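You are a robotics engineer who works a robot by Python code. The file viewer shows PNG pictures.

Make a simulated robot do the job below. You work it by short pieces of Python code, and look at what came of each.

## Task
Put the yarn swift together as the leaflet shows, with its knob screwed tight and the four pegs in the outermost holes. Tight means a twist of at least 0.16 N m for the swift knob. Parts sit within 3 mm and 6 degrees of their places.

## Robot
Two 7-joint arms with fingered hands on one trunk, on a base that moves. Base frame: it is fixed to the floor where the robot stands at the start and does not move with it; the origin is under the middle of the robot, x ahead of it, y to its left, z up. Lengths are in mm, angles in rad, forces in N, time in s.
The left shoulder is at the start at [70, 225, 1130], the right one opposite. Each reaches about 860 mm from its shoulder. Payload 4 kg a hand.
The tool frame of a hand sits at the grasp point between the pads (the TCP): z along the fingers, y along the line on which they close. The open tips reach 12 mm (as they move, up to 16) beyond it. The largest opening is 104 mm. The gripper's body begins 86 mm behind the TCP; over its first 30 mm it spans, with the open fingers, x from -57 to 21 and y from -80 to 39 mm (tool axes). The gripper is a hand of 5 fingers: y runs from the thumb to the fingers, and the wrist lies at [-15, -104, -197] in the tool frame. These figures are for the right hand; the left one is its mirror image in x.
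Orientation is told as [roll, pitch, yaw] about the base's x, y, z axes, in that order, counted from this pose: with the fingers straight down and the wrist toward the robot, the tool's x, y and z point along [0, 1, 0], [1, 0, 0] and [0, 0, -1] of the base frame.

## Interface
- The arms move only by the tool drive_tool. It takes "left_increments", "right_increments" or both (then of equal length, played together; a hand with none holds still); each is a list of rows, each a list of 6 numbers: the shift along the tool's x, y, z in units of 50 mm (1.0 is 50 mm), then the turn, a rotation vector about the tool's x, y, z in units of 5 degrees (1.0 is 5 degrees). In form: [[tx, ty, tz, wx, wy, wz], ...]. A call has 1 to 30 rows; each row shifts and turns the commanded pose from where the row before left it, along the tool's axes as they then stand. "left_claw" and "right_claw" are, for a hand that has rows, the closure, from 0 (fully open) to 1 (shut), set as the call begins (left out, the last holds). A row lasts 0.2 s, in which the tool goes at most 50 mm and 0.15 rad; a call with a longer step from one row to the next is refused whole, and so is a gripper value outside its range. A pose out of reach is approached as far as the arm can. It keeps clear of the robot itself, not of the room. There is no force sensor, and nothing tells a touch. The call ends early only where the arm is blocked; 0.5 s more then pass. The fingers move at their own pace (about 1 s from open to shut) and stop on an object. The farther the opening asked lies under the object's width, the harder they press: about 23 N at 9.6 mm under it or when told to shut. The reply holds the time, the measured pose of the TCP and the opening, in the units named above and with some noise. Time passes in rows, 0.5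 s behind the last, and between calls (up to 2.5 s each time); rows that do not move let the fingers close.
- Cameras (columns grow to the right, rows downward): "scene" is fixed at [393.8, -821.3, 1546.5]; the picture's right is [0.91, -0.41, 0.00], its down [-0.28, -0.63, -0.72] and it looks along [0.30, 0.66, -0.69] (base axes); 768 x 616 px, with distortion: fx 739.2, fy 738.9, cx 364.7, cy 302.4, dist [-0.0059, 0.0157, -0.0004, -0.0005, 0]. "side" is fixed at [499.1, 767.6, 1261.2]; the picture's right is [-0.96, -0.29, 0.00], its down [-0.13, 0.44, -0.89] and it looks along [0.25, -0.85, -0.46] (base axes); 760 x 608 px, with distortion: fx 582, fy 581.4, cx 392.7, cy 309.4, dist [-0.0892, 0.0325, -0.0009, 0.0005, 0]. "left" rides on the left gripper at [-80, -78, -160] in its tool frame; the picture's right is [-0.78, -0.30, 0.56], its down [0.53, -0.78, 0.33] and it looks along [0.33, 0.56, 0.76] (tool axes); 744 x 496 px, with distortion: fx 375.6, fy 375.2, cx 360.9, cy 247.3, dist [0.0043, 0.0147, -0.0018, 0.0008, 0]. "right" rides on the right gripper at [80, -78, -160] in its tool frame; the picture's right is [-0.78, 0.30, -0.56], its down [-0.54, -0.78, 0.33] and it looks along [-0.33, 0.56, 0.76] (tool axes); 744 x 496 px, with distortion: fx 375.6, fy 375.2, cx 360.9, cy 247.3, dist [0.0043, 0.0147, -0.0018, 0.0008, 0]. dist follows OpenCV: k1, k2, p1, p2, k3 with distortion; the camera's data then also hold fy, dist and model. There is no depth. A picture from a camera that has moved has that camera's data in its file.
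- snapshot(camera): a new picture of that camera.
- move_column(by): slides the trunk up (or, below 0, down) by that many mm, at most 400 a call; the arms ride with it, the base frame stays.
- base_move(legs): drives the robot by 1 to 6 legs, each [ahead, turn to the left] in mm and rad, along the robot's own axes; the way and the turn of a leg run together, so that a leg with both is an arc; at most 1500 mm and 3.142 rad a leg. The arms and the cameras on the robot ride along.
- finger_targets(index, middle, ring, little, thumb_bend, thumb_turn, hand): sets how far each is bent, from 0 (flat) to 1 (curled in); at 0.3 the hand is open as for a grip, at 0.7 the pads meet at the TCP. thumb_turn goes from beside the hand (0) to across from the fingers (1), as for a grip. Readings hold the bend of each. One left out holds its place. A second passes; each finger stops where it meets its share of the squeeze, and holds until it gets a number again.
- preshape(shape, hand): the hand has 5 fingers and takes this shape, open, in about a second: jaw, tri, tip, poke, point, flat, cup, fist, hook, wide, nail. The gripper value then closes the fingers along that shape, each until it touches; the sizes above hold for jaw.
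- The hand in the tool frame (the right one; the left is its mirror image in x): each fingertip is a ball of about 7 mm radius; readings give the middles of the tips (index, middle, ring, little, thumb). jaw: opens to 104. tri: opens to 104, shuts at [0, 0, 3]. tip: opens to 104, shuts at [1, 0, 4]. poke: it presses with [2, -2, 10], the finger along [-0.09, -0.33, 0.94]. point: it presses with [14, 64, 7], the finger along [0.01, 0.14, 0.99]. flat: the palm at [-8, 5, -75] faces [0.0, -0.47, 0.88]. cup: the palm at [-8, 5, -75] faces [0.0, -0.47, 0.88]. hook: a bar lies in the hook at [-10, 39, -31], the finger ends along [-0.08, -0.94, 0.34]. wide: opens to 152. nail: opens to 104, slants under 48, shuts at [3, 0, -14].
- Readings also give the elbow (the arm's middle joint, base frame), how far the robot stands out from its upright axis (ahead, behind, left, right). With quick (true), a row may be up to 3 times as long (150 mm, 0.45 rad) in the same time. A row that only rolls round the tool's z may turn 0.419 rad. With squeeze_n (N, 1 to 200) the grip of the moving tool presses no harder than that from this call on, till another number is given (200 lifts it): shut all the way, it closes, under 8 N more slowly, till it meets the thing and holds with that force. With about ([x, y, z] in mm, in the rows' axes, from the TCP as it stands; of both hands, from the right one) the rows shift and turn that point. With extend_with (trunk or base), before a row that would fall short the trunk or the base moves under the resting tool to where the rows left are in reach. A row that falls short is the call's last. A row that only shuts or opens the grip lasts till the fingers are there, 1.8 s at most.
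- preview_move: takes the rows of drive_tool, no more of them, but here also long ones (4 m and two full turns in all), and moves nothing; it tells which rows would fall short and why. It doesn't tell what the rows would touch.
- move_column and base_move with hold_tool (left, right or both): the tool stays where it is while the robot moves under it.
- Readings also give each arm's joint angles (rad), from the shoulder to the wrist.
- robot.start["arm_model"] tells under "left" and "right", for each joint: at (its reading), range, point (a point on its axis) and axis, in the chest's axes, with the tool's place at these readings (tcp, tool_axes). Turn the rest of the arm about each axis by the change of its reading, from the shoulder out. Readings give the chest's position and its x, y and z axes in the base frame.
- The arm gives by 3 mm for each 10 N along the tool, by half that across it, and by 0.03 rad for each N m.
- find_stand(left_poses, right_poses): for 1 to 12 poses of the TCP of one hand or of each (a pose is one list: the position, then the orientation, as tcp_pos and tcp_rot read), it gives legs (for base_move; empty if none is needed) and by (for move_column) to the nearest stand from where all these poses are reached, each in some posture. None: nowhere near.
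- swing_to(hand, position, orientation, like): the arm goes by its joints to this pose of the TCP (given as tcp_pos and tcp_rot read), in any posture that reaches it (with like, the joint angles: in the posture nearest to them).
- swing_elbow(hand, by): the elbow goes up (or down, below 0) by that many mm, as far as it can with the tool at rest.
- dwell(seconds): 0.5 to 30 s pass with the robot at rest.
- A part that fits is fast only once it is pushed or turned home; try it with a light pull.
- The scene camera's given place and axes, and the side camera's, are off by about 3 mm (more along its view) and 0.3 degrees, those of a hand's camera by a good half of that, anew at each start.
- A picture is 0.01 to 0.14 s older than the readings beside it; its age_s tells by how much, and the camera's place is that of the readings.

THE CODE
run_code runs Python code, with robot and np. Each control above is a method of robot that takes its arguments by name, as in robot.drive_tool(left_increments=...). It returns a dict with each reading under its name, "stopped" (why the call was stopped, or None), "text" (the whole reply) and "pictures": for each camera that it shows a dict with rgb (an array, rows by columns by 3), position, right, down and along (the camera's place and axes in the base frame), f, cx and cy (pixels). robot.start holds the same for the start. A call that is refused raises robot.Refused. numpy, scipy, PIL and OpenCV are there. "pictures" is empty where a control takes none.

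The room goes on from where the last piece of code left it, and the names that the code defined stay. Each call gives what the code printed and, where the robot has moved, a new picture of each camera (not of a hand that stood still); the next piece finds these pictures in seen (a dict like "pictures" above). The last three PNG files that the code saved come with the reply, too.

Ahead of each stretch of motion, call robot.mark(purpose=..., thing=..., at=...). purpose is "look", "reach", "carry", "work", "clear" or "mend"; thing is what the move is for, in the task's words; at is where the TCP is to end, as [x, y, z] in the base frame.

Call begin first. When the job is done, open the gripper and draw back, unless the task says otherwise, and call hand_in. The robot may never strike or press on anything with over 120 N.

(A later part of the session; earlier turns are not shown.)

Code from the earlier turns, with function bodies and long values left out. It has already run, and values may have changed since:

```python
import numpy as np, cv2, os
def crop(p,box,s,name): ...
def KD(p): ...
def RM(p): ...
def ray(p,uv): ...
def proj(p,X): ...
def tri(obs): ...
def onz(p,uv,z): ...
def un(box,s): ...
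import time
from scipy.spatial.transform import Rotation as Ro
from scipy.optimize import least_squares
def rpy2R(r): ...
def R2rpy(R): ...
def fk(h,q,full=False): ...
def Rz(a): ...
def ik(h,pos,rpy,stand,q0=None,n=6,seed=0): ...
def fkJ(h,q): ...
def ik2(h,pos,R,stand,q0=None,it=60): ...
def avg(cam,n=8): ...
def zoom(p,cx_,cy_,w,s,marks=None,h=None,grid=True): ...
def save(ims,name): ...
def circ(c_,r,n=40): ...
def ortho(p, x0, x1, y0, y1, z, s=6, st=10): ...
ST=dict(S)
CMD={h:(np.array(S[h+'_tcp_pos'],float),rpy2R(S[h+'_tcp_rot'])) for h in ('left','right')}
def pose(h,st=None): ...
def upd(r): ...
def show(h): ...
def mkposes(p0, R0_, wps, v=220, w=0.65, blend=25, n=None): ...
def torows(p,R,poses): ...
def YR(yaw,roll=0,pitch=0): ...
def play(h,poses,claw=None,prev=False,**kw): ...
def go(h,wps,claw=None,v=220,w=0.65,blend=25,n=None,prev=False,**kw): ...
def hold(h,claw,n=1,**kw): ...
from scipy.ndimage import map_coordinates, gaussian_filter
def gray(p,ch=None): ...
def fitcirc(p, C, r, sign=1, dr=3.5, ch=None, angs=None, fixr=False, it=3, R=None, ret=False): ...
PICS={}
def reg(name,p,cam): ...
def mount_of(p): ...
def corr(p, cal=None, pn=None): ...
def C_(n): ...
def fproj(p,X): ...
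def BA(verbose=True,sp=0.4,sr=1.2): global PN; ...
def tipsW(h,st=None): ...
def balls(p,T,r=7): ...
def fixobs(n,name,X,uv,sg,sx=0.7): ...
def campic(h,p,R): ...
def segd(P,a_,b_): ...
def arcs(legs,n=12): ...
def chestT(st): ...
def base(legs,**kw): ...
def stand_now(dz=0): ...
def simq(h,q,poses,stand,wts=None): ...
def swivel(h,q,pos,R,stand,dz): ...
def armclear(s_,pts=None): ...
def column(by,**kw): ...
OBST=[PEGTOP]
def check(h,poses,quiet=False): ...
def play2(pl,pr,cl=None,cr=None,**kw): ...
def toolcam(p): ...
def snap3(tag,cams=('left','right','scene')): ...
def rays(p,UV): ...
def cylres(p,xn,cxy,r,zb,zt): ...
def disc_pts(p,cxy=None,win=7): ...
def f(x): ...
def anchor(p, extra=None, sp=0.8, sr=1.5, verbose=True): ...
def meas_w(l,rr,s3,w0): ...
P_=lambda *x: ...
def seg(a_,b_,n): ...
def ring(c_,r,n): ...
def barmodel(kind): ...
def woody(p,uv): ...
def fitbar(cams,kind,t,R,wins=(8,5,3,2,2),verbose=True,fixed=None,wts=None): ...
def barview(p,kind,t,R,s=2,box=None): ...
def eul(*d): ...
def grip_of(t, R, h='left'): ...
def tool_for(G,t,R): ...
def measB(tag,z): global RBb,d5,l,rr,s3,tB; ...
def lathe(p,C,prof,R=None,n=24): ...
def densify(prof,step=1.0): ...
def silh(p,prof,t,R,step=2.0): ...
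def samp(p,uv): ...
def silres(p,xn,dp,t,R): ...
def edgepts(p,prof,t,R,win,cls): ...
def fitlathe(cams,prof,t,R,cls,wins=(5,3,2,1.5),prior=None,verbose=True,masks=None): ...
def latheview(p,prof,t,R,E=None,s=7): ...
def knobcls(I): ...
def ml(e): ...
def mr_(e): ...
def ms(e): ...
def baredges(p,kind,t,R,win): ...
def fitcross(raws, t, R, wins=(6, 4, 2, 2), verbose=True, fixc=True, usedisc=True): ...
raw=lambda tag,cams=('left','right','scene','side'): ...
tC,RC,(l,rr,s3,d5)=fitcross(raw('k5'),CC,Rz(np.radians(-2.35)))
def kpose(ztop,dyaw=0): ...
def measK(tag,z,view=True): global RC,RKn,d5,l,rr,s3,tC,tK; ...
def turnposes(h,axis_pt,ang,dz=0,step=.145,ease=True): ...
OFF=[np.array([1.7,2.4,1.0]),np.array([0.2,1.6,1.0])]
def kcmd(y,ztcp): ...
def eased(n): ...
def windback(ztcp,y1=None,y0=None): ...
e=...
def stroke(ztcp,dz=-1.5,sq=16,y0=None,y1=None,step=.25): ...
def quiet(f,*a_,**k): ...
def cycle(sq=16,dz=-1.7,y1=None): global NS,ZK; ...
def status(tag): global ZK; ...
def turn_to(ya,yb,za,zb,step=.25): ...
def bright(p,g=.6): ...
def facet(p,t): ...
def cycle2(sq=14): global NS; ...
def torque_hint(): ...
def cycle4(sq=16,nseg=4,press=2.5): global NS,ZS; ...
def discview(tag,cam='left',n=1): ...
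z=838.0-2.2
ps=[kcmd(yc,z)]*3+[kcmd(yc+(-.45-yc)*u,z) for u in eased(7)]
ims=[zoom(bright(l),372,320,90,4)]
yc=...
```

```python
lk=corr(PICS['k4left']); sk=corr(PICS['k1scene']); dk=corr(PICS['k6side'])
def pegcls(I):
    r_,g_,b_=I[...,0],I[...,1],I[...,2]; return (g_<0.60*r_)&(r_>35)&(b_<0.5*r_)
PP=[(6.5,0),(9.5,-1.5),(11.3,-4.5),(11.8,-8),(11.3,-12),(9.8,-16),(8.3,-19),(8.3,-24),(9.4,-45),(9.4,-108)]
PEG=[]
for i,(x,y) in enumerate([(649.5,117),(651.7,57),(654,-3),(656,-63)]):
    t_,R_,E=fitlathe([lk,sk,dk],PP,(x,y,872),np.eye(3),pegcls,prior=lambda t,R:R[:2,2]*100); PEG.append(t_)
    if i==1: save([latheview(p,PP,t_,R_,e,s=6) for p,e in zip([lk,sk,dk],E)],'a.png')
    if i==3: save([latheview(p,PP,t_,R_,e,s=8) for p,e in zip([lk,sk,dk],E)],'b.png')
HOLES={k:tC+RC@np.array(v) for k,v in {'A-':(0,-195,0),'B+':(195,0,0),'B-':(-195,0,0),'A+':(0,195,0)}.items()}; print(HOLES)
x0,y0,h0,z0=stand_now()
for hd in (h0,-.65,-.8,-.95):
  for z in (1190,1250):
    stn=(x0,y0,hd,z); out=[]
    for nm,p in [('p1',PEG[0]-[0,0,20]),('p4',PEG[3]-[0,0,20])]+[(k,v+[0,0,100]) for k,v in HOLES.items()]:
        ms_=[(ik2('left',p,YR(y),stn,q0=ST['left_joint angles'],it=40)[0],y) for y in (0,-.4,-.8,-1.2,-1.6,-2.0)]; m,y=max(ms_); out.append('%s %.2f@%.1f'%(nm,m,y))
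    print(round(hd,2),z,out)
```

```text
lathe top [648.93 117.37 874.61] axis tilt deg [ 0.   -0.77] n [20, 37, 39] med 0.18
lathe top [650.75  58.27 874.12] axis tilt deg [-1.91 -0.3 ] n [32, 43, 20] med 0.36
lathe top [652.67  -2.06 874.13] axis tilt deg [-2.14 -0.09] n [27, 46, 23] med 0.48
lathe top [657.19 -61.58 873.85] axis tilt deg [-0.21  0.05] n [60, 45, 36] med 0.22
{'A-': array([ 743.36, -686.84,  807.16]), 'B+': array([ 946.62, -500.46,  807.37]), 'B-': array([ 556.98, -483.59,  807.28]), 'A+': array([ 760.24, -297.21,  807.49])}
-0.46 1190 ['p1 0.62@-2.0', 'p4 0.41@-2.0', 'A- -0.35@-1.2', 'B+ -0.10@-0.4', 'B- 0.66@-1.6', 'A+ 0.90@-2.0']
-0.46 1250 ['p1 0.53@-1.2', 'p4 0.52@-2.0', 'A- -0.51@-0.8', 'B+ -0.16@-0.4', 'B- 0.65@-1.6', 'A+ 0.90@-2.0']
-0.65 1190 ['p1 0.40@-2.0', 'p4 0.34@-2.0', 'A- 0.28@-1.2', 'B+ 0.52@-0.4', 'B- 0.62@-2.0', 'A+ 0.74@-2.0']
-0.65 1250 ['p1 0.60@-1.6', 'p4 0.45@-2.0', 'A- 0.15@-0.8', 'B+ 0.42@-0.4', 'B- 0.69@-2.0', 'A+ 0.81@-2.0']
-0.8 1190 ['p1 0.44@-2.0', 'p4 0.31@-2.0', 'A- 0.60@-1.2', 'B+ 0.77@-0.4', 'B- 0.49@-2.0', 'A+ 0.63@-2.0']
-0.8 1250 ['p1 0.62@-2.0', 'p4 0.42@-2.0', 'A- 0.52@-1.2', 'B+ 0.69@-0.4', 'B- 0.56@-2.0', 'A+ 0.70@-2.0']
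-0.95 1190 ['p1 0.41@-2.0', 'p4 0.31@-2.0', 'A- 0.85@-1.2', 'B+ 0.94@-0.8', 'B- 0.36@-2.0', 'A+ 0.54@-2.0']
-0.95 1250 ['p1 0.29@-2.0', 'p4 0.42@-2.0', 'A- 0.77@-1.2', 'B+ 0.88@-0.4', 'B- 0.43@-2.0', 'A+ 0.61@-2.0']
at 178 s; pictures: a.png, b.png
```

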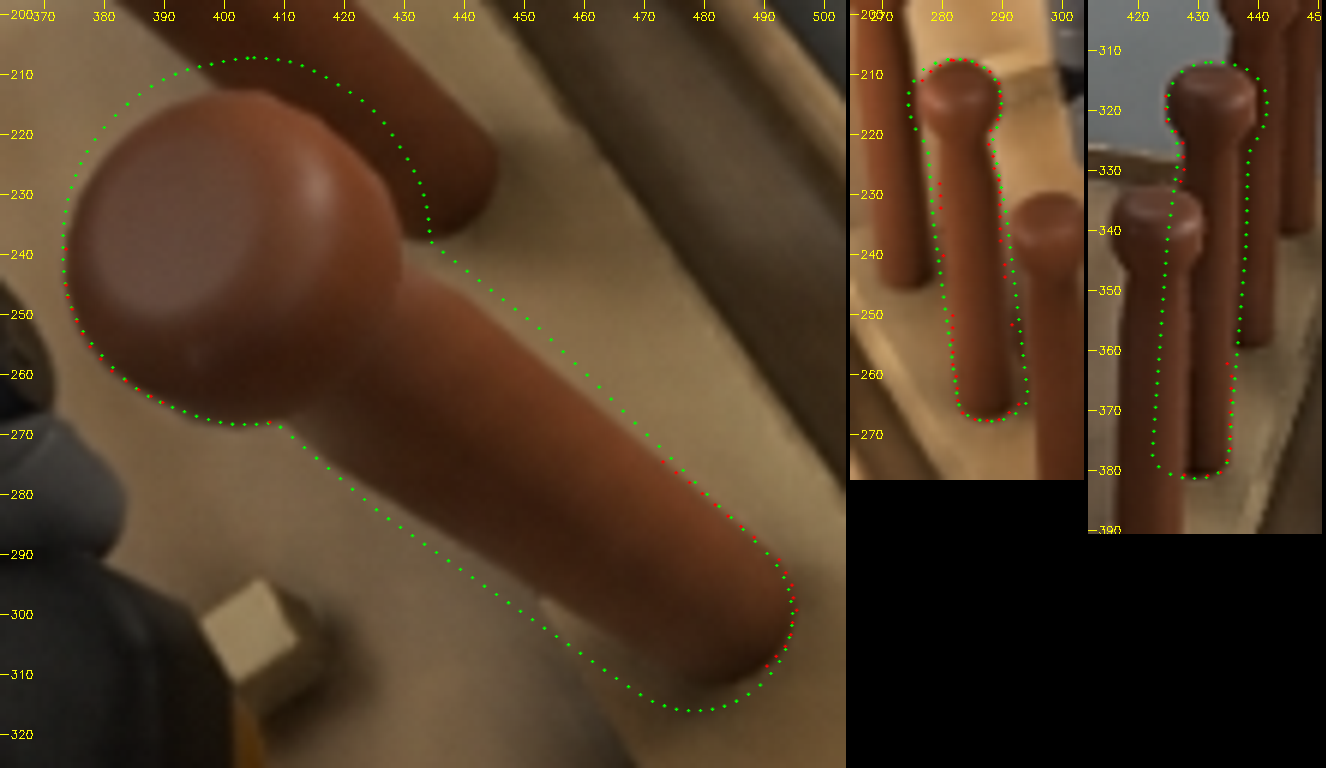

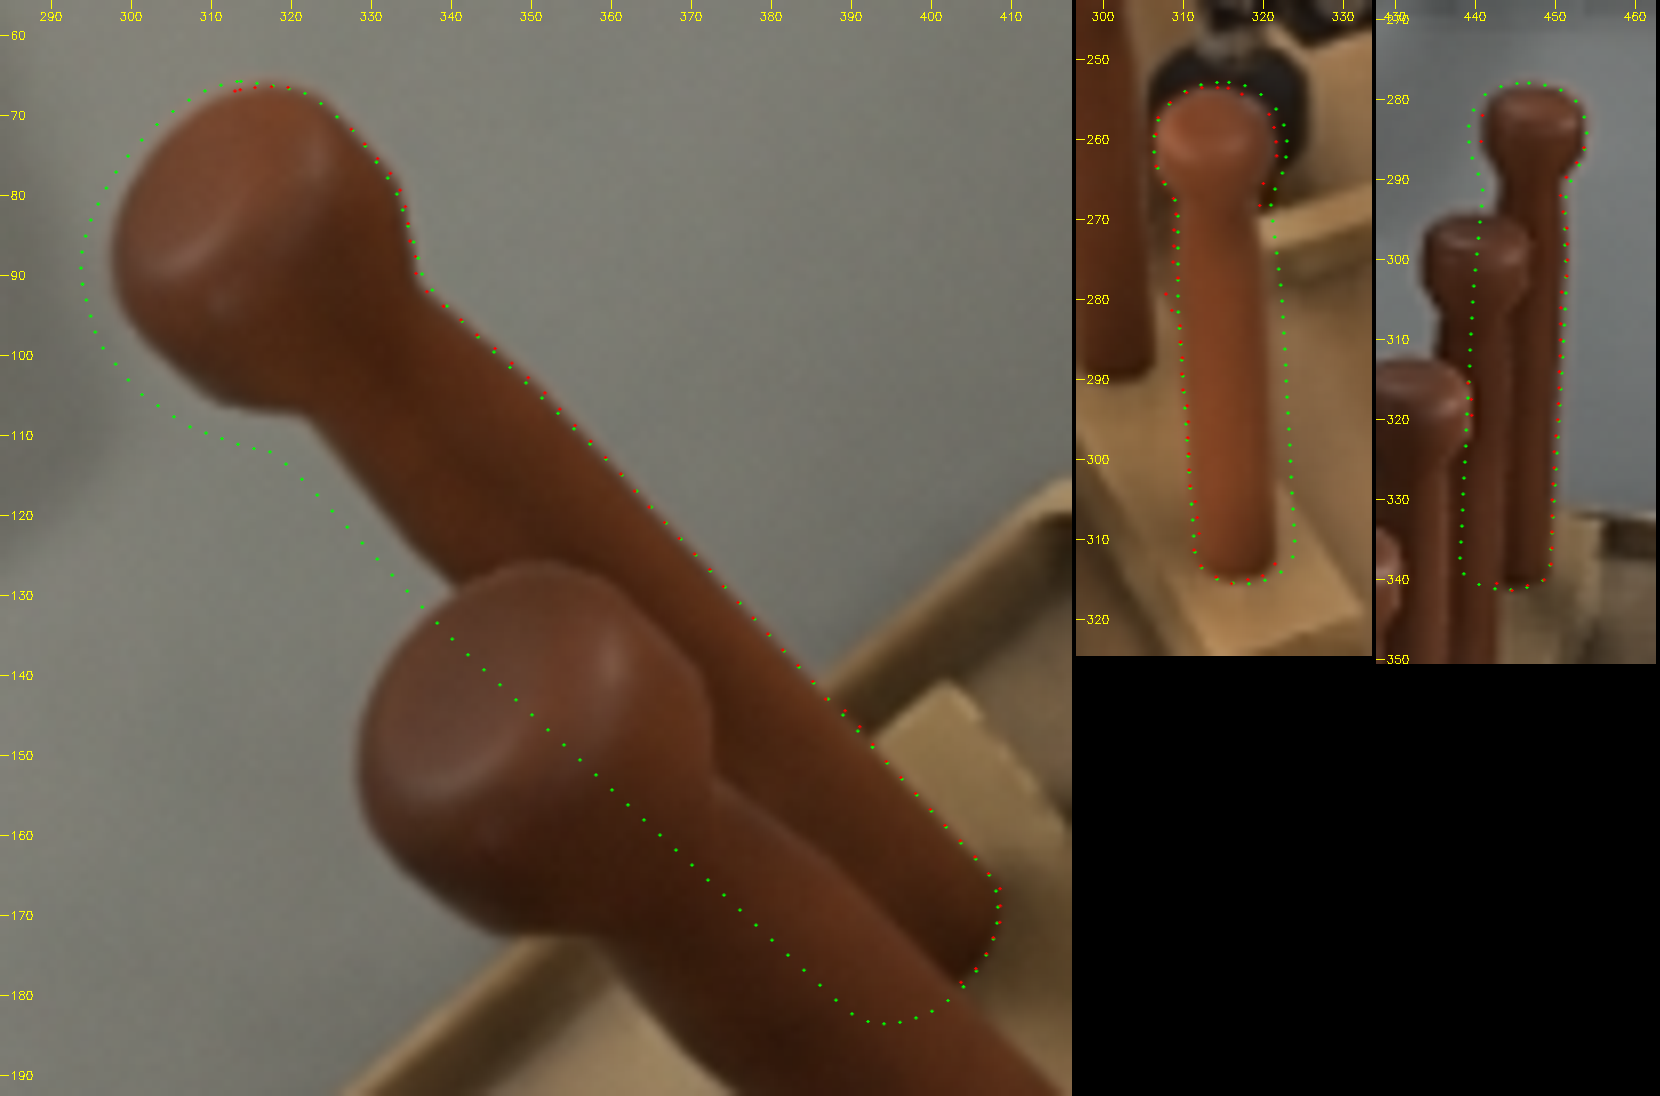

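```python
def mkPP(v):
    r0,z1,rh,z2,z3,rn,z4,rb,L=v
    return [(r0,0),(rh-.8,-z1*.45),(rh,-z1),(rh,-z2),(rn,-z3),(rb,-z4),(rb,-L)]
v=np.array([7.5,4,10.3,11,19,6.4,36,7.7,109.]); PP=mkPP(v)
CAMS=[corr(PICS['k4left']),corr(PICS['k1left']),sk,dk]
PEG=[np.array([x,y,873.]) for x,y in [(649,117.5),(651,58),(653.3,-2),(655.8,-62)]]; PR=[np.eye(3)]*4; dn=np.zeros((2,3))
for it,win in enumerate((5,3,2,2)):
    cams=[corr(PICS['k4left'],None,np.r_[dn[0],0,0,0]),corr(PICS['k1left'],None,np.r_[dn[1],0,0,0]),sk,dk]
    D=[[rays(p,e) if len(e:=edgepts(p,PP,PEG[i],PR[i],win,pegcls)) else None for p in cams] for i in range(4)]
    def f(x):
        dp=densify(mkPP(x[:9]),.5); cs=[corr(PICS['k4left'],None,np.r_[x[29:32],0,0,0]),corr(PICS['k1left'],None,np.r_[x[32:35],0,0,0]),sk,dk]; out=[x[29:35]*.5]
        for i in range(4):
            y=x[9+5*i:14+5*i]; R=cv2.Rodrigues(np.r_[y[3:]*1e-2,0])[0]; out.append(y[3:]*.5)
            out+=[silres(p,xn,dp,y[:3],R) for p,xn in zip(cs,D[i]) if xn is not None]
        return np.concatenate(out)
    x0=np.r_[v,np.concatenate([np.r_[PEG[i],Ro.from_matrix(PR[i]).as_rotvec()[:2]*100] for i in range(4)]),dn.ravel()]
    s=least_squares(lambda d_:f(x0+d_),np.zeros(len(x0)),loss='cauchy',f_scale=max(.3,win/6),max_nfev=15,jac='2-point',diff_step=None); x=x0+s.x
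    v=x[:9]; PP=mkPP(v); PEG=[x[9+5*i:12+5*i] for i in range(4)]; PR=[cv2.Rodrigues(np.r_[x[12+5*i:14+5*i]*1e-2,0])[0] for i in range(4)]; dn=x[29:35].reshape(2,3)
    print(v,np.median(np.abs(s.fun)),dn.ravel())
for i in range(4): print(PEG[i],np.degrees(PR[i][:2,2]))
cams=[corr(PICS['k4left'],None,np.r_[dn[0],0,0,0]),sk,dk]
save([latheview(p,PP,PEG[1],PR[1],s=6) for p in cams],'a.png'); save([latheview(p,PP,PEG[3],PR[3],s=7) for p in cams],'b.png')
```

```text
[  7.26   4.64  10.24  10.71  18.42   6.18  34.09   7.74 107.8 ] 0.17166022284132965 [ 0.04 -0.43  0.71  0.36  0.35 -0.13]
[  7.7    3.53  10.2   10.02  17.55   6.17  32.97   7.75 107.16] 0.13967306937733778 [ 0.21 -0.31  0.31  0.53  0.54 -0.45]
[  8.18   3.48  10.2    9.29  17.54   6.2   32.28   7.77 106.81] 0.13487774983138018 [ 0.19 -0.24  0.22  0.5   0.63 -0.48]
[  8.24   3.42  10.21   9.3   17.21   6.23  32.64   7.76 106.74] 0.13564524412727624 [ 0.23 -0.27  0.2   0.54  0.58 -0.6 ]
[650.69 118.25 872.49] [ 0.1  -0.05]
[652.66  58.51 872.54] [ 0.14 -0.08]
[654.5   -0.81 872.1 ] [-0.02  0.32]
[655.9  -61.15 872.33] [-0.07  0.22]
at 178 s; pictures: a.png, b.png
```

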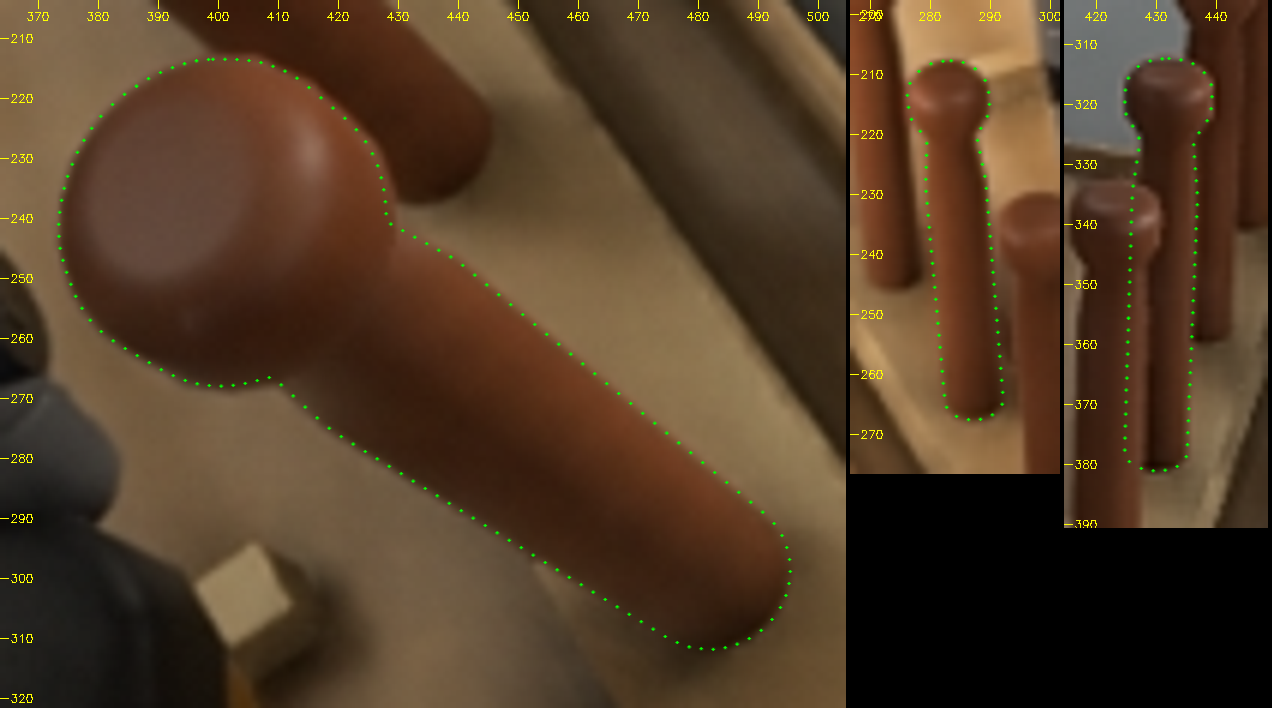

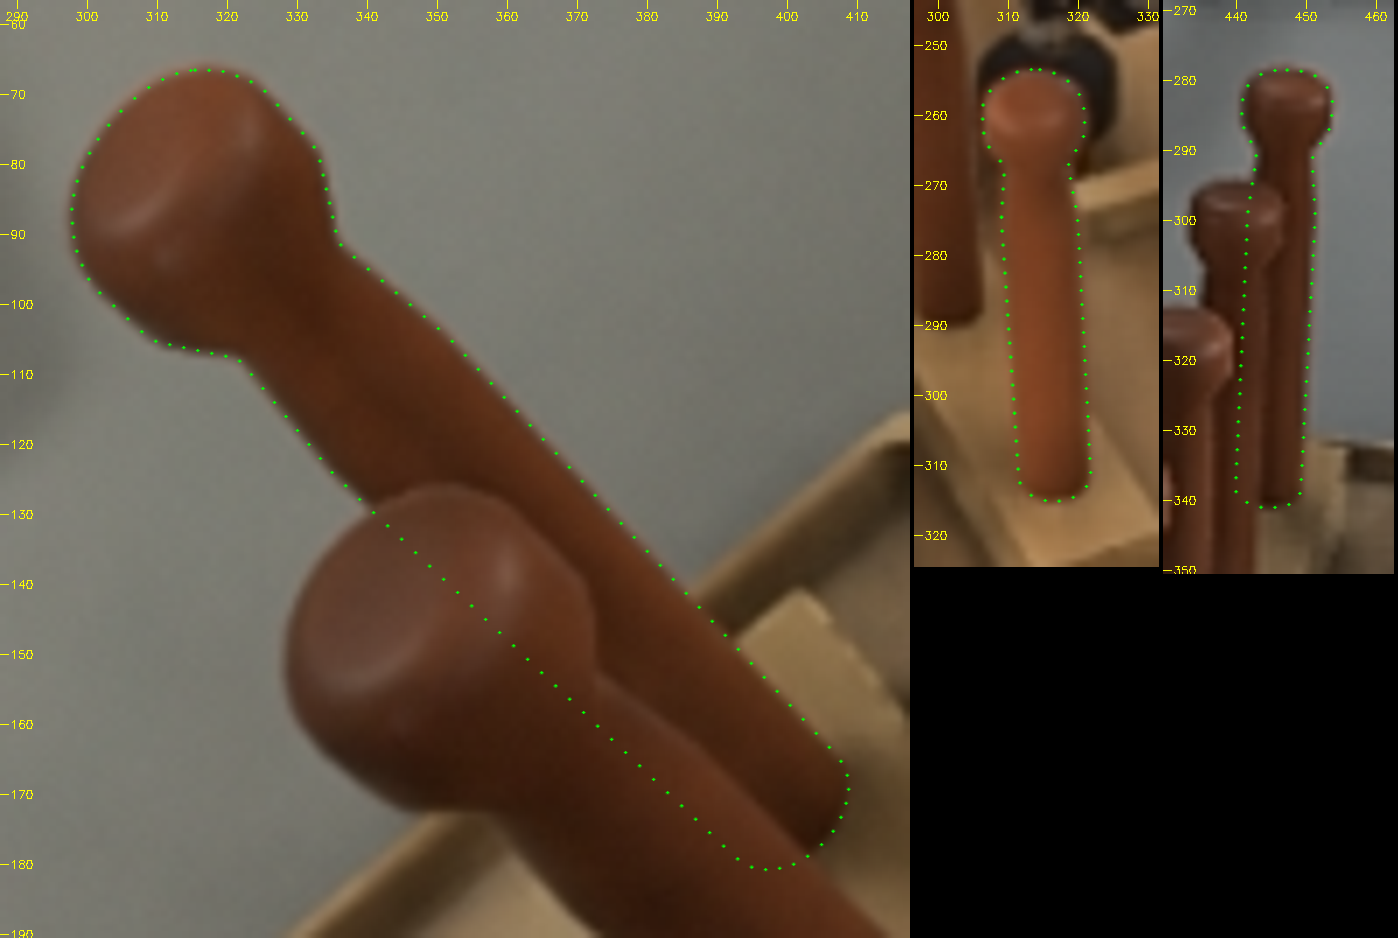

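```python
x0,y0,h0,z0=stand_now()
GZ=21.5; PT=np.array([2.5,0.8,0])
def pickpose(i,yaw,dz=0): R=YR(yaw); return (PEG[i]-R@PT+[0,0,-GZ+dz],R)
def placepose(k,yaw,dz=0): R=YR(yaw); return (HOLES[k]-R@PT+[0,0,106.7-GZ+dz],R)
for hd in (-.68,-.75):
 for yp in (-1.0,-1.2):
  print('heading',hd,'pick yaw',yp); q=np.array(ST['left_joint angles']); p,R=CMD['left']; stn=(x0,y0,h0,z0); placed=[]
  for n_,(i,k,yl) in enumerate([(3,'A-',-1.1),(2,'B+',-.7),(1,'B-',-1.6),(0,'A+',-1.2)]):
    ps=mkposes(p,R,[(p+[0,0,70],R),pickpose(i,yp,80),pickpose(i,yp)]); o=simq('left',q,ps,stn); q=o[-1]['q']; p,R=ps[-1]
    pts=np.array([PEG[j] for j in range(i+1)]+placed)
    s1='pick err %.1f m %.2f cl %d'%(max(x['err'] for x in o),min(x['m'] for x in o),min(armclear(x,pts) for x in o)); q1=q
    if n_==0:
        ps=mkposes(p,R,[(p+[0,0,60],R),((720,-230,975),R)]); o=simq('left',q,ps,stn); q=o[-1]['q']; p,R=ps[-1]
        Q=Rz(hd-h0); c_=np.array([x0,y0,0]); p=c_+Q@(p-c_); R=Q@R; stn=(x0,y0,hd,z0); print('  after turn',p)
        ps=mkposes(p,R,[placepose(k,yl,70),placepose(k,yl)])
    else: ps=mkposes(p,R,[(p+[0,0,110],R),placepose(k,yl,70),placepose(k,yl)])
    o=simq('left',q,ps,stn); q=o[-1]['q']; p,R=ps[-1]
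    print('  ',i,k,s1,q1,'| place err %.1f m %.2f cl %d'%(max(x['err'] for x in o),min(x['m'] for x in o),min(armclear(x,pts) for x in o)),q,o[-1]['el']); placed.append(HOLES[k]+[0,0,107])
```

```text
heading -0.68 pick yaw -1.0
  after turn [ 698.74 -333.77  975.  ]
   3 A- pick err 8.9 m 0.00 cl 182 [ 1.16  1.71 -1.82  2.42  0.72 -0.51  0.55] | place err 0.0 m 0.27 cl 291 [ 1.37 -0.05 -1.49  0.72  1.09 -0.88  0.47] [ 652.27 -283.45 1122.96]
   2 B+ pick err 51.1 m 0.00 cl 181 [ 1.17  2.24 -2.03  2.39  1.29 -0.23 -0.22] | place err 8.2 m 0.00 cl 192 [ 1.24  0.41 -1.17  0.92  0.87 -1.01  0.52] [ 726.22 -150.05 1093.18]
   1 B- pick err 0.0 m 0.04 cl 184 [ 1.27  2.4  -2.07  2.27  1.96 -0.37 -1.  ] | place err 137.0 m 0.00 cl 194 [ 0.93  0.46 -1.19  2.03  0.79 -1.27  0.47] [ 699.43 -106.19 1011.8 ]
   0 A+ pick err 133.9 m 0.00 cl 205 [ 0.39  2.2  -1.84  2.11  0.89  0.53  0.23] | place err 0.0 m 0.01 cl 214 [-0.97  2.17  0.46  2.1   0.87 -0.39  1.01] [ 725.24   49.62 1281.63]
heading -0.68 pick yaw -1.2
  after turn [ 698.74 -333.77  975.  ]
   3 A- pick err 0.0 m 0.05 cl 177 [ 1.16  1.7  -1.79  2.36  1.11 -0.46  0.04] | place err 0.0 m 0.33 cl 294 [ 1.37 -0.05 -1.52  0.72  1.11 -0.87  0.47] [ 652.72 -283.62 1125.15]
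   2 B+ pick err 19.9 m 0.00 cl 177 [ 1.33  2.26 -2.06  2.33  1.74 -0.43 -0.82] | place err 0.0 m 0.05 cl 187 [ 1.3   0.43 -1.33  0.92  0.97 -0.95  0.57] [ 731.84 -147.84 1110.52]
   1 B- pick err 0.0 m 0.07 cl 182 [ 1.41  2.41 -2.07  2.21  2.   -0.61 -1.18] | place err 106.8 m 0.00 cl 192 [ 1.08  0.5  -1.37  2.03  0.83 -1.16  0.58] [ 721.16 -108.6  1052.39]
   0 A+ pick err 109.5 m 0.00 cl 205 [ 1.41  2.48 -2.05  2.05  2.19 -0.74 -1.45] | place err 7.5 m 0.00 cl 158 [ 0.43  1.01 -0.52  2.1   0.98 -1.17  0.23] [ 669.65  103.16 1029.16]
heading -0.75 pick yaw -1.0
  after turn [ 687.08 -366.25  975.  ]
   3 A- pick err 8.9 m 0.00 cl 182 [ 1.16  1.71 -1.82  2.42  0.72 -0.51  0.55] | place err 0.0 m 0.28 cl 293 [ 1.37  0.09 -1.5   0.88  1.05 -0.91  0.57] [ 677.31 -279.93 1122.18]
   2 B+ pick err 65.0 m 0.00 cl 181 [ 1.07  2.31 -2.05  2.38  1.47 -0.11 -0.4 ] | place err 11.5 m 0.00 cl 192 [ 1.16  0.52 -1.06  1.04  0.8  -1.06  0.54] [ 735.65 -145.33 1079.13]
   1 B- pick err 0.0 m 0.06 cl 184 [ 0.49  2.23 -1.89  2.25  1.08  0.4   0.05] | place err 163.2 m 0.00 cl 194 [ 0.87  0.54 -1.13  2.09  0.76 -1.3   0.49] [ 706.29 -111.08 1006.47]
   0 A+ pick err 158.8 m 0.00 cl 205 [ 0.61  2.28 -2.04  2.09  0.69  0.51  0.37] | place err 7.2 m 0.00 cl 214 [-0.85  2.08  0.32  2.15  0.82 -0.39  1.04] [ 728.75   48.66 1282.98]
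heading -0.75 pick yaw -1.2
  after turn [ 687.08 -366.25  975.  ]
   3 A- pick err 0.0 m 0.05 cl 177 [ 1.16  1.7  -1.79  2.36  1.11 -0.46  0.04] | place err 0.0 m 0.33 cl 296 [ 1.38  0.09 -1.53  0.88  1.07 -0.9   0.57] [ 677.78 -280.17 1124.78]
   2 B+ pick err 32.4 m 0.00 cl 177 [ 1.37  2.4  -2.1   2.32  1.8  -0.47 -0.93] | place err 0.0 m 0.02 cl 187 [ 1.24  0.55 -1.25  1.04  0.91 -1.    0.6 ] [ 743.57 -141.53 1100.84]
   1 B- pick err 12.9 m 0.00 cl 182 [ 1.37  2.5  -2.09  2.19  2.1  -0.6  -1.31] | place err 173.2 m 0.00 cl 192 [-0.94  2.57  0.44  2.19  2.86  0.48 -0.71] [ 725.25 -102.04 1339.8 ]
   0 A+ pick err 165.7 m 0.00 cl 205 [ 1.16  2.46 -2.08  2.03  2.59 -0.6  -1.81] | place err 29.4 m 0.00 cl 214 [-0.76  2.47 -0.    2.15  2.83  0.25 -0.72] [ 713.77  -47.45 1362.72]
at 178 s; pictures: none, as the robot has not moved
```

```python
def plan_all(hd,zt,yp,yls,de=0,verbose=False):
    stn=(x0,y0,h0,zt); p,R=CMD['left']; q=np.array(ST['left_joint angles']); q=simq('left',q,[(p+[0,0,k*60/5],R) for k in range(6)],(x0,y0,h0,z0))[-1]['q']; p=p+[0,0,60+zt-z0]
    Q=Rz(hd-h0); c_=np.array([x0,y0,0]); p=c_+Q@(p-c_); R=Q@R; stn=(x0,y0,hd,zt); placed=[]; worst=9; cl=999
    if de: q=swivel('left',q,p,R,stn,de)
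    for n_,(i,k) in enumerate([(3,'A-'),(2,'B+'),(1,'B-'),(0,'A+')]):
        yl=yls[n_]; pk_=pickpose(i,yp)[0]; pts=np.array([PEG[j] for j in range(i+1)]+placed)
        for leg,wps in enumerate([[(np.r_[p[:2],max(p[2],945)],R),(np.array([740,pk_[1]-60,915]),YR(yp)),pickpose(i,yp,45),pickpose(i,yp)],[pickpose(i,yp,35),(np.array([740,pk_[1]-130,945]),YR(yp)),placepose(k,yl,60),placepose(k,yl)]]):
            ps=mkposes(p,R,wps); o=simq('left',q,ps,stn); q=o[-1]['q']; p,R=ps[-1]; e=max(x['err'] for x in o); m=min(x['m'] for x in o) if e<1 else -e/100
            worst=min(worst,m); c=min(armclear(x,pts) for x in o); cl=min(cl,c)
            if verbose: print(i,k,leg,round(m,2),round(c),q,o[-1]['el'])
            if worst<-.2 and not verbose: return round(worst,2),round(cl),n_
        placed.append(HOLES[k]+[0,0,107])
    return round(worst,2),round(cl),4
t0=time.time()
for hd in (-.66,-.74):
  for zt in (1240,1290):
    for de in (0,-80):
      print(hd,zt,de,[(yp,plan_all(hd,zt,yp,(-1.15,-.7,-1.8,-1.3),de)) for yp in (-1.1,-1.4,-1.7)])
print(time.time()-t0)
```

```text
-0.66 1240 0 [(-1.1, (np.float64(0.08), 179, 4)), (-1.4, (np.float64(0.13), 176, 4)), (-1.7, (np.float64(0.18), 179, 4))]
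-0.66 1240 -80 [(-1.1, (np.float64(0.08), 179, 4)), (-1.4, (np.float64(-4.49), 176, 0)), (-1.7, (np.float64(-0.13), 170, 4))]
-0.66 1290 0 [(-1.1, (np.float64(-0.01), 179, 4)), (-1.4, (np.float64(-0.01), 176, 4)), (-1.7, (np.float64(-0.01), 179, 4))]
-0.66 1290 -80 [(-1.1, (np.float64(-2.41), 179, 2)), (-1.4, (np.float64(-0.01), 176, 4)), (-1.7, (np.float64(-0.01), 179, 4))]
-0.74 1240 0 [(-1.1, (np.float64(-2.83), 179, 1)), (-1.4, (np.float64(0.09), 176, 4)), (-1.7, (np.float64(0.13), 179, 4))]
-0.74 1240 -80 [(-1.1, (np.float64(-1.59), 179, 2)), (-1.4, (np.float64(-4.16), 176, 0)), (-1.7, (np.float64(-1.53), 179, 2))]
-0.74 1290 0 [(-1.1, (np.float64(-2.06), 179, 2)), (-1.4, (np.float64(-4.25), 176, 0)), (-1.7, (np.float64(0.18), 179, 4))]
-0.74 1290 -80 [(-1.1, (np.float64(0.08), 179, 4)), (-1.4, (np.float64(-4.25), 176, 0)), (-1.7, (np.float64(0.0), 179, 4))]
5.3995654582977295
at 178 s; pictures: none, as the robot has not moved
```

```python
PTR=np.array([-2.5,0.8,0])
def pickR(i,yaw,dz=0): R=YR(yaw); return (PEG[i]-R@PTR+[0,0,-GZ+dz],R)
def placeR(k,yaw,dz=0): R=YR(yaw); return (HOLES[k]-R@PTR+[0,0,106.7-GZ+dz],R)
def plan_R(hd,zt,yp,yls,verbose=False,order=((3,'A-'),(2,'B+'),(1,'B-'),(0,'A+'))):
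    p,R=CMD['right']; q=np.array(ST['right_joint angles']); ps=mkposes(p,R,[(p+[-20,-10,130],R)]); q=simq('right',q,ps,(x0,y0,h0,z0))[-1]['q']; p=ps[-1][0]+[0,0,zt-z0]
    Q=Rz(hd-h0); c_=np.array([x0,y0,0]); p=c_+Q@(p-c_); R=Q@R; stn=(x0,y0,hd,zt); placed=[]; worst=[]; cl=999
    for n_,(i,k) in enumerate(order):
        yl=yls[k]; pk_=pickR(i,yp)[0]; pts=np.array([PEG[j] for j in range(i+1)]+placed)
        for leg,wps in enumerate([[(np.r_[p[:2],max(p[2],950)],R),(np.array([670,pk_[1]-80,930]),YR(yp)),pickR(i,yp,45),pickR(i,yp)],[pickR(i,yp,35),(np.array([680,pk_[1]-130,950]),YR(yp)),placeR(k,yl,60),placeR(k,yl)]]):
            ps=mkposes(p,R,wps); o=simq('right',q,ps,stn); q=o[-1]['q']; p,R=ps[-1]; e=max(x['err'] for x in o); m=min(x['m'] for x in o) if e<1 else -e/100
            worst.append(m); c=min(armclear(x,pts) for x in o); cl=min(cl,c)
            if verbose: print(i,k,leg,round(m,2),round(c),q,o[-1]['el'])
        placed.append(HOLES[k]+[0,0,107])
    return np.array(worst),round(cl)
for hd in (.05,.2):
  for zt in (1190,1240):
    for yp in (.9,1.2):
      print(hd,zt,yp,plan_R(hd,zt,yp,{'A-':.5,'B+':.5,'B-':1.3,'A+':.8}))
plan_all(-.66,1240,-1.5,(-1.15,-.7,-1.8,-1.3),0,True)
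```

```text
0.05 1190 0.9 (array([0.41, 0.31, 0.31, 0.47, 0.3 , 0.1 , 0.08, 0.11]), 106)
0.05 1190 1.2 (array([0.49, 0.39, 0.37, 0.5 , 0.33, 0.13, 0.11, 0.14]), 113)
0.05 1240 0.9 (array([0.44, 0.35, 0.36, 0.47, 0.29, 0.14, 0.1 , 0.1 ]), 124)
0.05 1240 1.2 (array([0.51, 0.42, 0.41, 0.5 , 0.33, 0.17, 0.13, 0.13]), 133)
0.2 1190 0.9 (array([ 0.31,  0.2 ,  0.19,  0.35,  0.46,  0.  , -0.12,  0.27]), 110)
0.2 1190 1.2 (array([0.38, 0.27, 0.25, 0.42, 0.5 , 0.04, 0.01, 0.31]), 115)
0.2 1240 0.9 (array([0.35, 0.24, 0.24, 0.39, 0.45, 0.05, 0.03, 0.27]), 124)
0.2 1240 1.2 (array([0.43, 0.31, 0.3 , 0.46, 0.49, 0.08, 0.06, 0.31]), 133)
3 A- 0 0.23 176 [ 1.13  1.84 -2.    2.22  1.74 -0.27 -0.9 ] [ 566.73  248.08 1263.05]
3 A- 1 0.23 187 [ 1.29 -0.15 -1.52  0.52  1.18 -0.75  0.29] [ 625.66 -293.97 1152.38]
2 B+ 0 0.27 176 [ 1.31  2.02 -2.16  2.14  2.08 -0.43 -1.37] [ 508.01  270.07 1262.93]
2 B+ 1 0.29 187 [ 1.3   0.35 -1.52  0.79  1.07 -0.79  0.58] [ 721.73 -160.8  1156.22]
1 B- 0 0.36 182 [ 1.36  2.15 -2.18  2.03  2.24 -0.6  -1.64] [ 465.21  278.55 1263.63]
1 B- 1 0.19 192 [ 1.13  0.5  -1.54  1.9   0.95 -0.9   0.33] [ 722.55 -102.59 1112.7 ]
0 A+ 0 0.15 205 [ 1.38  2.23 -2.19  1.89  2.35 -0.76 -1.84] [ 439.66  280.87 1264.01]
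0 A+ 1 0.3 214 [ 1.01  1.16 -1.39  1.99  1.05 -0.72  0.3 ] [ 704.32  106.47 1164.12]
at 178 s; pictures: none, as the robot has not moved
```

```python
p0,R_=CMD['left']
robot.mark(purpose='clear',thing='swift knob',at=[752,-492,900])
play('left',[(p0,R_),(p0,R_),(p0+[0,0,5],R_),(p0+[0,0,22],R_),(p0+[0,3,48],R_),(p0+[0,10,65],R_)],claw=0.52)
robot.mark(purpose='reach',thing='peg',at=[654,-61,851])
column(50); base([[0,-0.2]])
YP=-1.45
print(stand_now())
```

```text
t 180.9 left pos [ 749.1 -481.7  898.8] rpy [-0.001, -0.002, -0.775] open 49.9 stopped None | meas-cmd [-0.34  2.32 -1.09] [-0.0021, -0.0007, -0.005]
   tips [[-6.2, 32.2, 4.4], [10.9, 32.0, 4.1], [28.8, 31.9, 0.3], [42.3, 35.4, -11.6], [-1.2, -32.7, 3.1]] q [ 1.32  0.28 -1.52  1.52  0.78 -1.17  1.04] chest [228.2, -184.1, 1190.5]
column 46.200000000000045 None
None [227.8, -185.2, -0.664] [230.1, -183.9, 1237.1] [0.7872, -0.6167, -0.0004]
t 183.4 left pos [ 678.8 -580.   948.2] rpy [-0.003, 0.0, -0.976] open 49.9 stopped None | meas-cmd [-0.93 -0.12 -2.09] [-0.0017, 0.0025, -0.0063]
   tips [[-6.2, 32.2, 4.4], [10.9, 32.0, 4.1], [28.8, 31.9, 0.3], [42.3, 35.4, -11.6], [-1.2, -32.7, 3.1]] q [ 1.34  0.28 -1.54  1.52  0.8  -1.16  1.05] chest [230.1, -183.9, 1237.1]
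t 183.4 right pos [ 487.5 -683.7  877.5] rpy [0.005, 0.001, 0.588] open 103.6 stopped None | meas-cmd [-1.53 -0.62 -0.9 ] [0.0036, 0.0036, -0.0023]
   tips [[5.9, 58.1, 2.8], [-11.1, 59.1, 3.7], [-28.0, 58.9, -0.4], [-43.3, 57.3, -19.5], [-0.1, -58.6, 2.2]] q [ 0.76  0.94 -0.93  1.63  1.59 -1.06 -0.84] chest [230.1, -183.9, 1237.1]
(np.float64(230.1), np.float64(-183.9), np.float64(-0.6645426327135125), np.float64(1237.1))
at 183 s; pictures: scene, right, left, side
```

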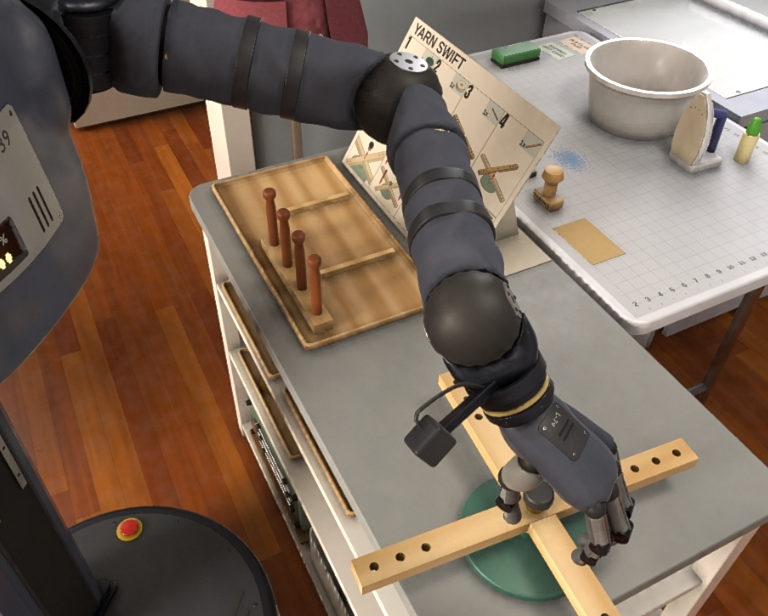

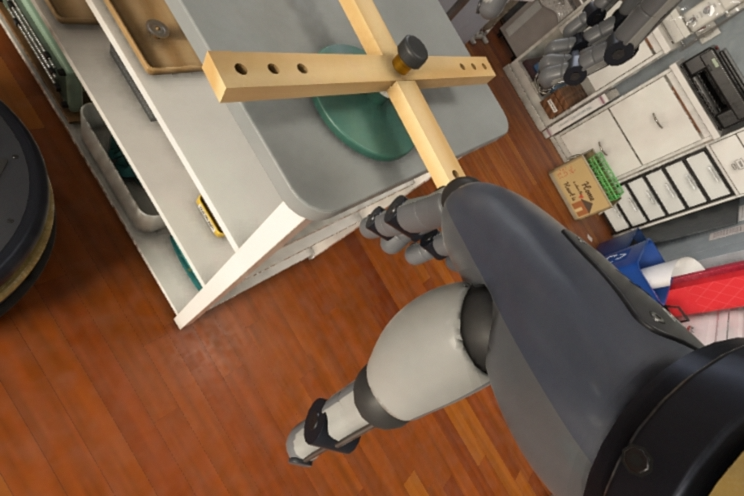

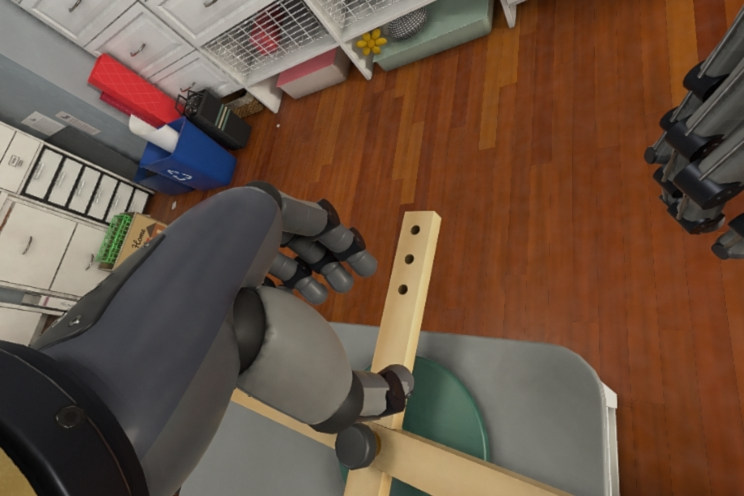

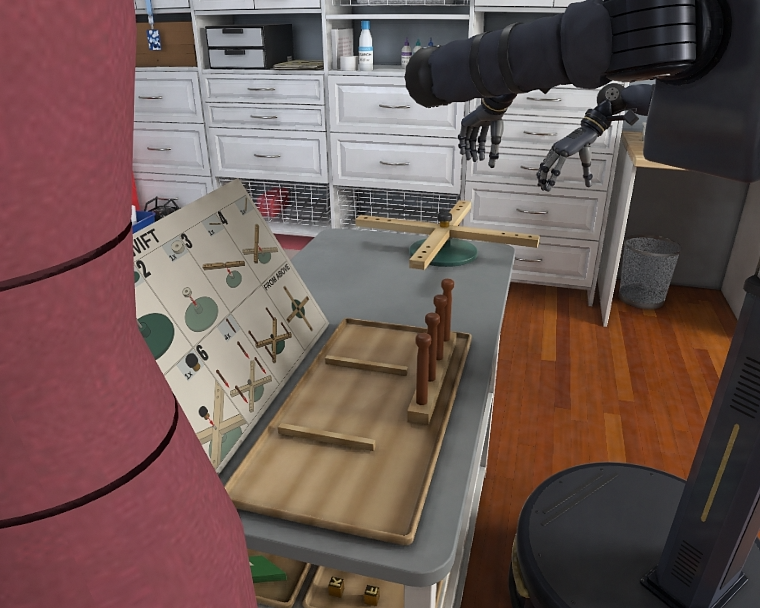

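```python
def prevok(h,ps):
    t_=robot.preview_move(**{h+'_increments':torows(*CMD[h],ps)})['text']; ok=t_.startswith('every row is in reach')
    if not ok: print(t_)
    return ok
def reach_peg(i,pre=(),yp=None):
    yp=YP if yp is None else yp; OBST[:]=[np.array([PEG[j] for j in range(i+1)]+PLACED)]
    ph,R=pickpose(i,yp,45)
    ps=mkposes(*CMD['left'],list(pre)+[(np.array([715,ph[1]-90,925]),YR(yp+.05)),(ph,R)],v=250,blend=40)
    full=ps+mkposes(ph,R,[pickpose(i,yp)]); c=check('left',full)
    if c['err']<1 and c['cl']>100 and c['m']>.05 and prevok('left',full[:30]):
        robot.mark(purpose='reach',thing='peg',at=pickpose(i,yp)[0].round().tolist())
        play('left',ps,claw=0.69); return True
    return False
PLACED=[]
def fitpeg(cams,t,R,prof=None,pr=0,**k):
    return fitlathe(cams,prof or PP,t,R,pegcls,prior=(lambda t,R:R[:2,2]*pr),**k)
def see_peg(i,tag):
    global l,s3,d5
    l,s3,d5=snap3(tag,('left','scene','side'))
    tl,Rl,E=fitlathe([l],PP,PEG[i],np.eye(3),pegcls,wins=(8,5,3,2),prior=lambda t,R:np.r_[R[:2,2]*300,(t[2]-PEG[i][2])*1.])
    tp,tR=toolcam(PICS[tag+'left']); rel=tR.T@(tl-tp); print('peg in tool',rel,'tool-cmd',tp+PEG[i]-tl-CMD['left'][0])
    save([latheview(l,PP,tl,Rl,E[0],s=5)],'a.png'); return rel
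if reach_peg(3): rel=see_peg(3,'p4a')
```

```text
check left 16 {'err': 0.03, 'm': 0.18, 'cl': 176.06, 'elz': 1163.36} end el [ 563.97  248.59 1263.77] [ 1.12  1.86 -2.    2.25  1.64 -0.24 -0.76]
t 186.4 left pos [653.3 -61.8 892.3] rpy [0.001, -0.001, -1.456] open 31.5 stopped None | meas-cmd [-0.02 -1.14 -3.53] [-0.0009, -0.0011, -0.006]
   tips [[-6.2, 22.7, 5.4], [11.4, 23.3, 3.8], [28.5, 23.9, 0.2], [41.9, 26.4, -12.1], [0.3, -24.1, 2.6]] q [ 1.12  1.97 -1.87  2.33  1.72 -0.37 -0.79] chest [229.4, -184.5, 1237.3]
lathe top [656.11 -61.72 872.55] axis tilt deg [0.01 0.03] n [81] med 0.14
peg in tool [ 2.74  0.47 20.31] tool-cmd [-0.21 -0.34 -3.19]
at 186 s; pictures: scene, left, side, a.png
```

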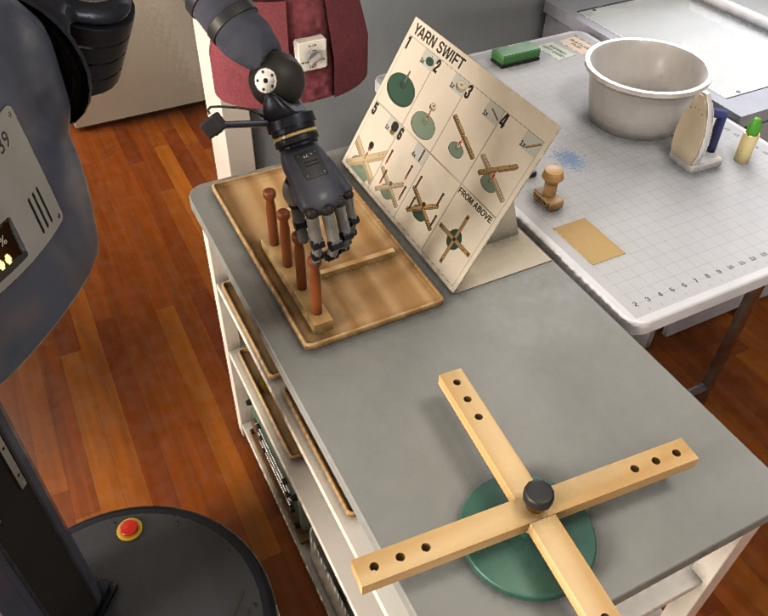

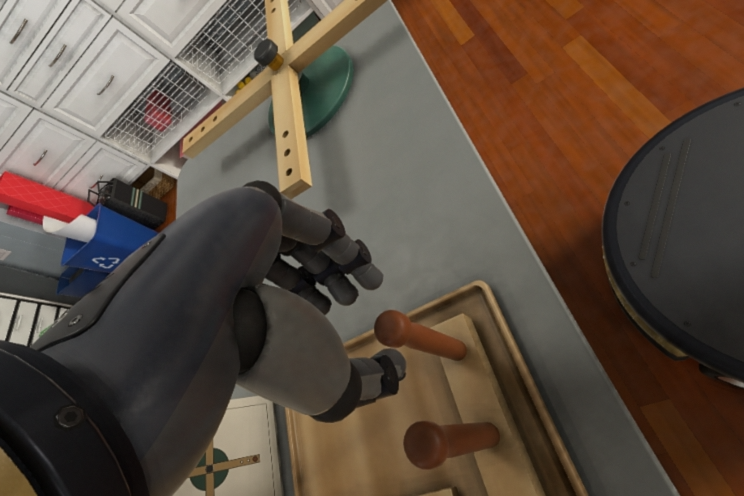

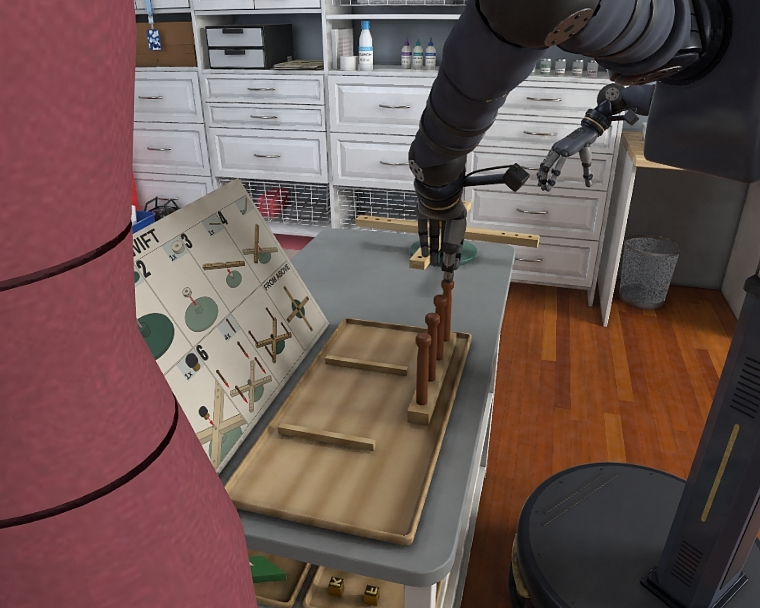

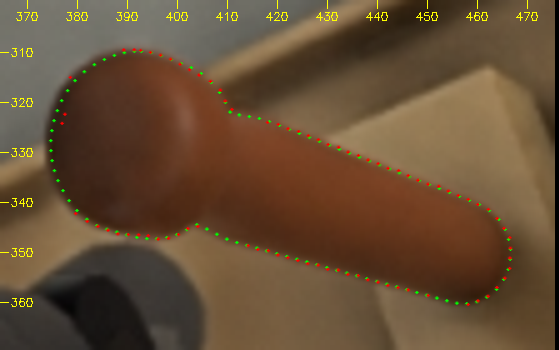

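```python
def take_peg(i,rel,tag,sq=15,lift=32):
    global l,s3,d5
    p0,R_=CMD['left']; pg=p0+R_@(rel-[PT[0],PT[1],-GZ])
    go('left',[(pg,R_)],v=85)
    hold('left',0.97,n=2,squeeze_n=sq)
    l0_=corr(reg(tag+'g',robot.snapshot(camera='left')['pictures']['left'],'left'))
    robot.mark(purpose='carry',thing='peg',at=(pg+[0,0,lift]).round().tolist())
    go('left',[(pg+[0,0,lift],R_)],v=55)
    l,s3,d5=snap3(tag,('left','scene','side')); return l0_
l0_=take_peg(3,rel,'p4b')
save([zoom(bright(l0_,.8),400,330,140,5,h=110),zoom(bright(l,.8),400,330,140,5,h=110)],'a.png')
save([zoom(s3,316,285,50,8,h=100),zoom(d5,447,305,50,8,h=100)],'b.png')
```

```text
t 187.8 left pos [655.8 -59.9 853.2] rpy [0.003, 0.001, -1.453] open 31.5 stopped None | meas-cmd [ 2.28  0.41 -0.81] [0.0013, -0.0029, -0.003]
   tips [[-6.2, 22.7, 5.4], [11.4, 23.3, 3.8], [28.5, 23.9, 0.2], [41.9, 26.4, -12.1], [0.3, -24.1, 2.6]] q [ 1.08  1.86 -1.97  2.24  1.69 -0.25 -0.81] chest [229.1, -184.5, 1237.3]
t 189.5 left pos [655.9 -60.  852.9] rpy [0.003, 0.0, -1.457] open 10.3 stopped None | meas-cmd [ 2.38  0.31 -1.11] [0.0004, -0.003, -0.007]
   tips [[-8.1, 11.0, 4.1], [11.0, 12.0, 3.1], [27.7, 7.4, -0.2], [41.9, 8.8, -11.8], [0.2, -10.3, 2.2]] q [ 1.08  1.86 -1.97  2.24  1.69 -0.24 -0.81] chest [229.2, -184.6, 1237.3]
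t 190.8 left pos [655.3 -60.1 884.6] rpy [0.001, 0.001, -1.454] open 9.3 stopped None | meas-cmd [ 1.78  0.21 -1.41] [0.0011, -0.0009, -0.004]
   tips [[-5.5, 11.7, 4.1], [11.0, 12.0, 3.1], [27.7, 7.4, -0.2], [41.9, 8.8, -11.8], [0.2, -10.3, 2.2]] q [ 1.13  1.95 -1.91  2.3   1.71 -0.36 -0.8 ] chest [228.6, -183.5, 1235.4]
at 191 s; pictures: scene, left, side, a.png, b.png
```

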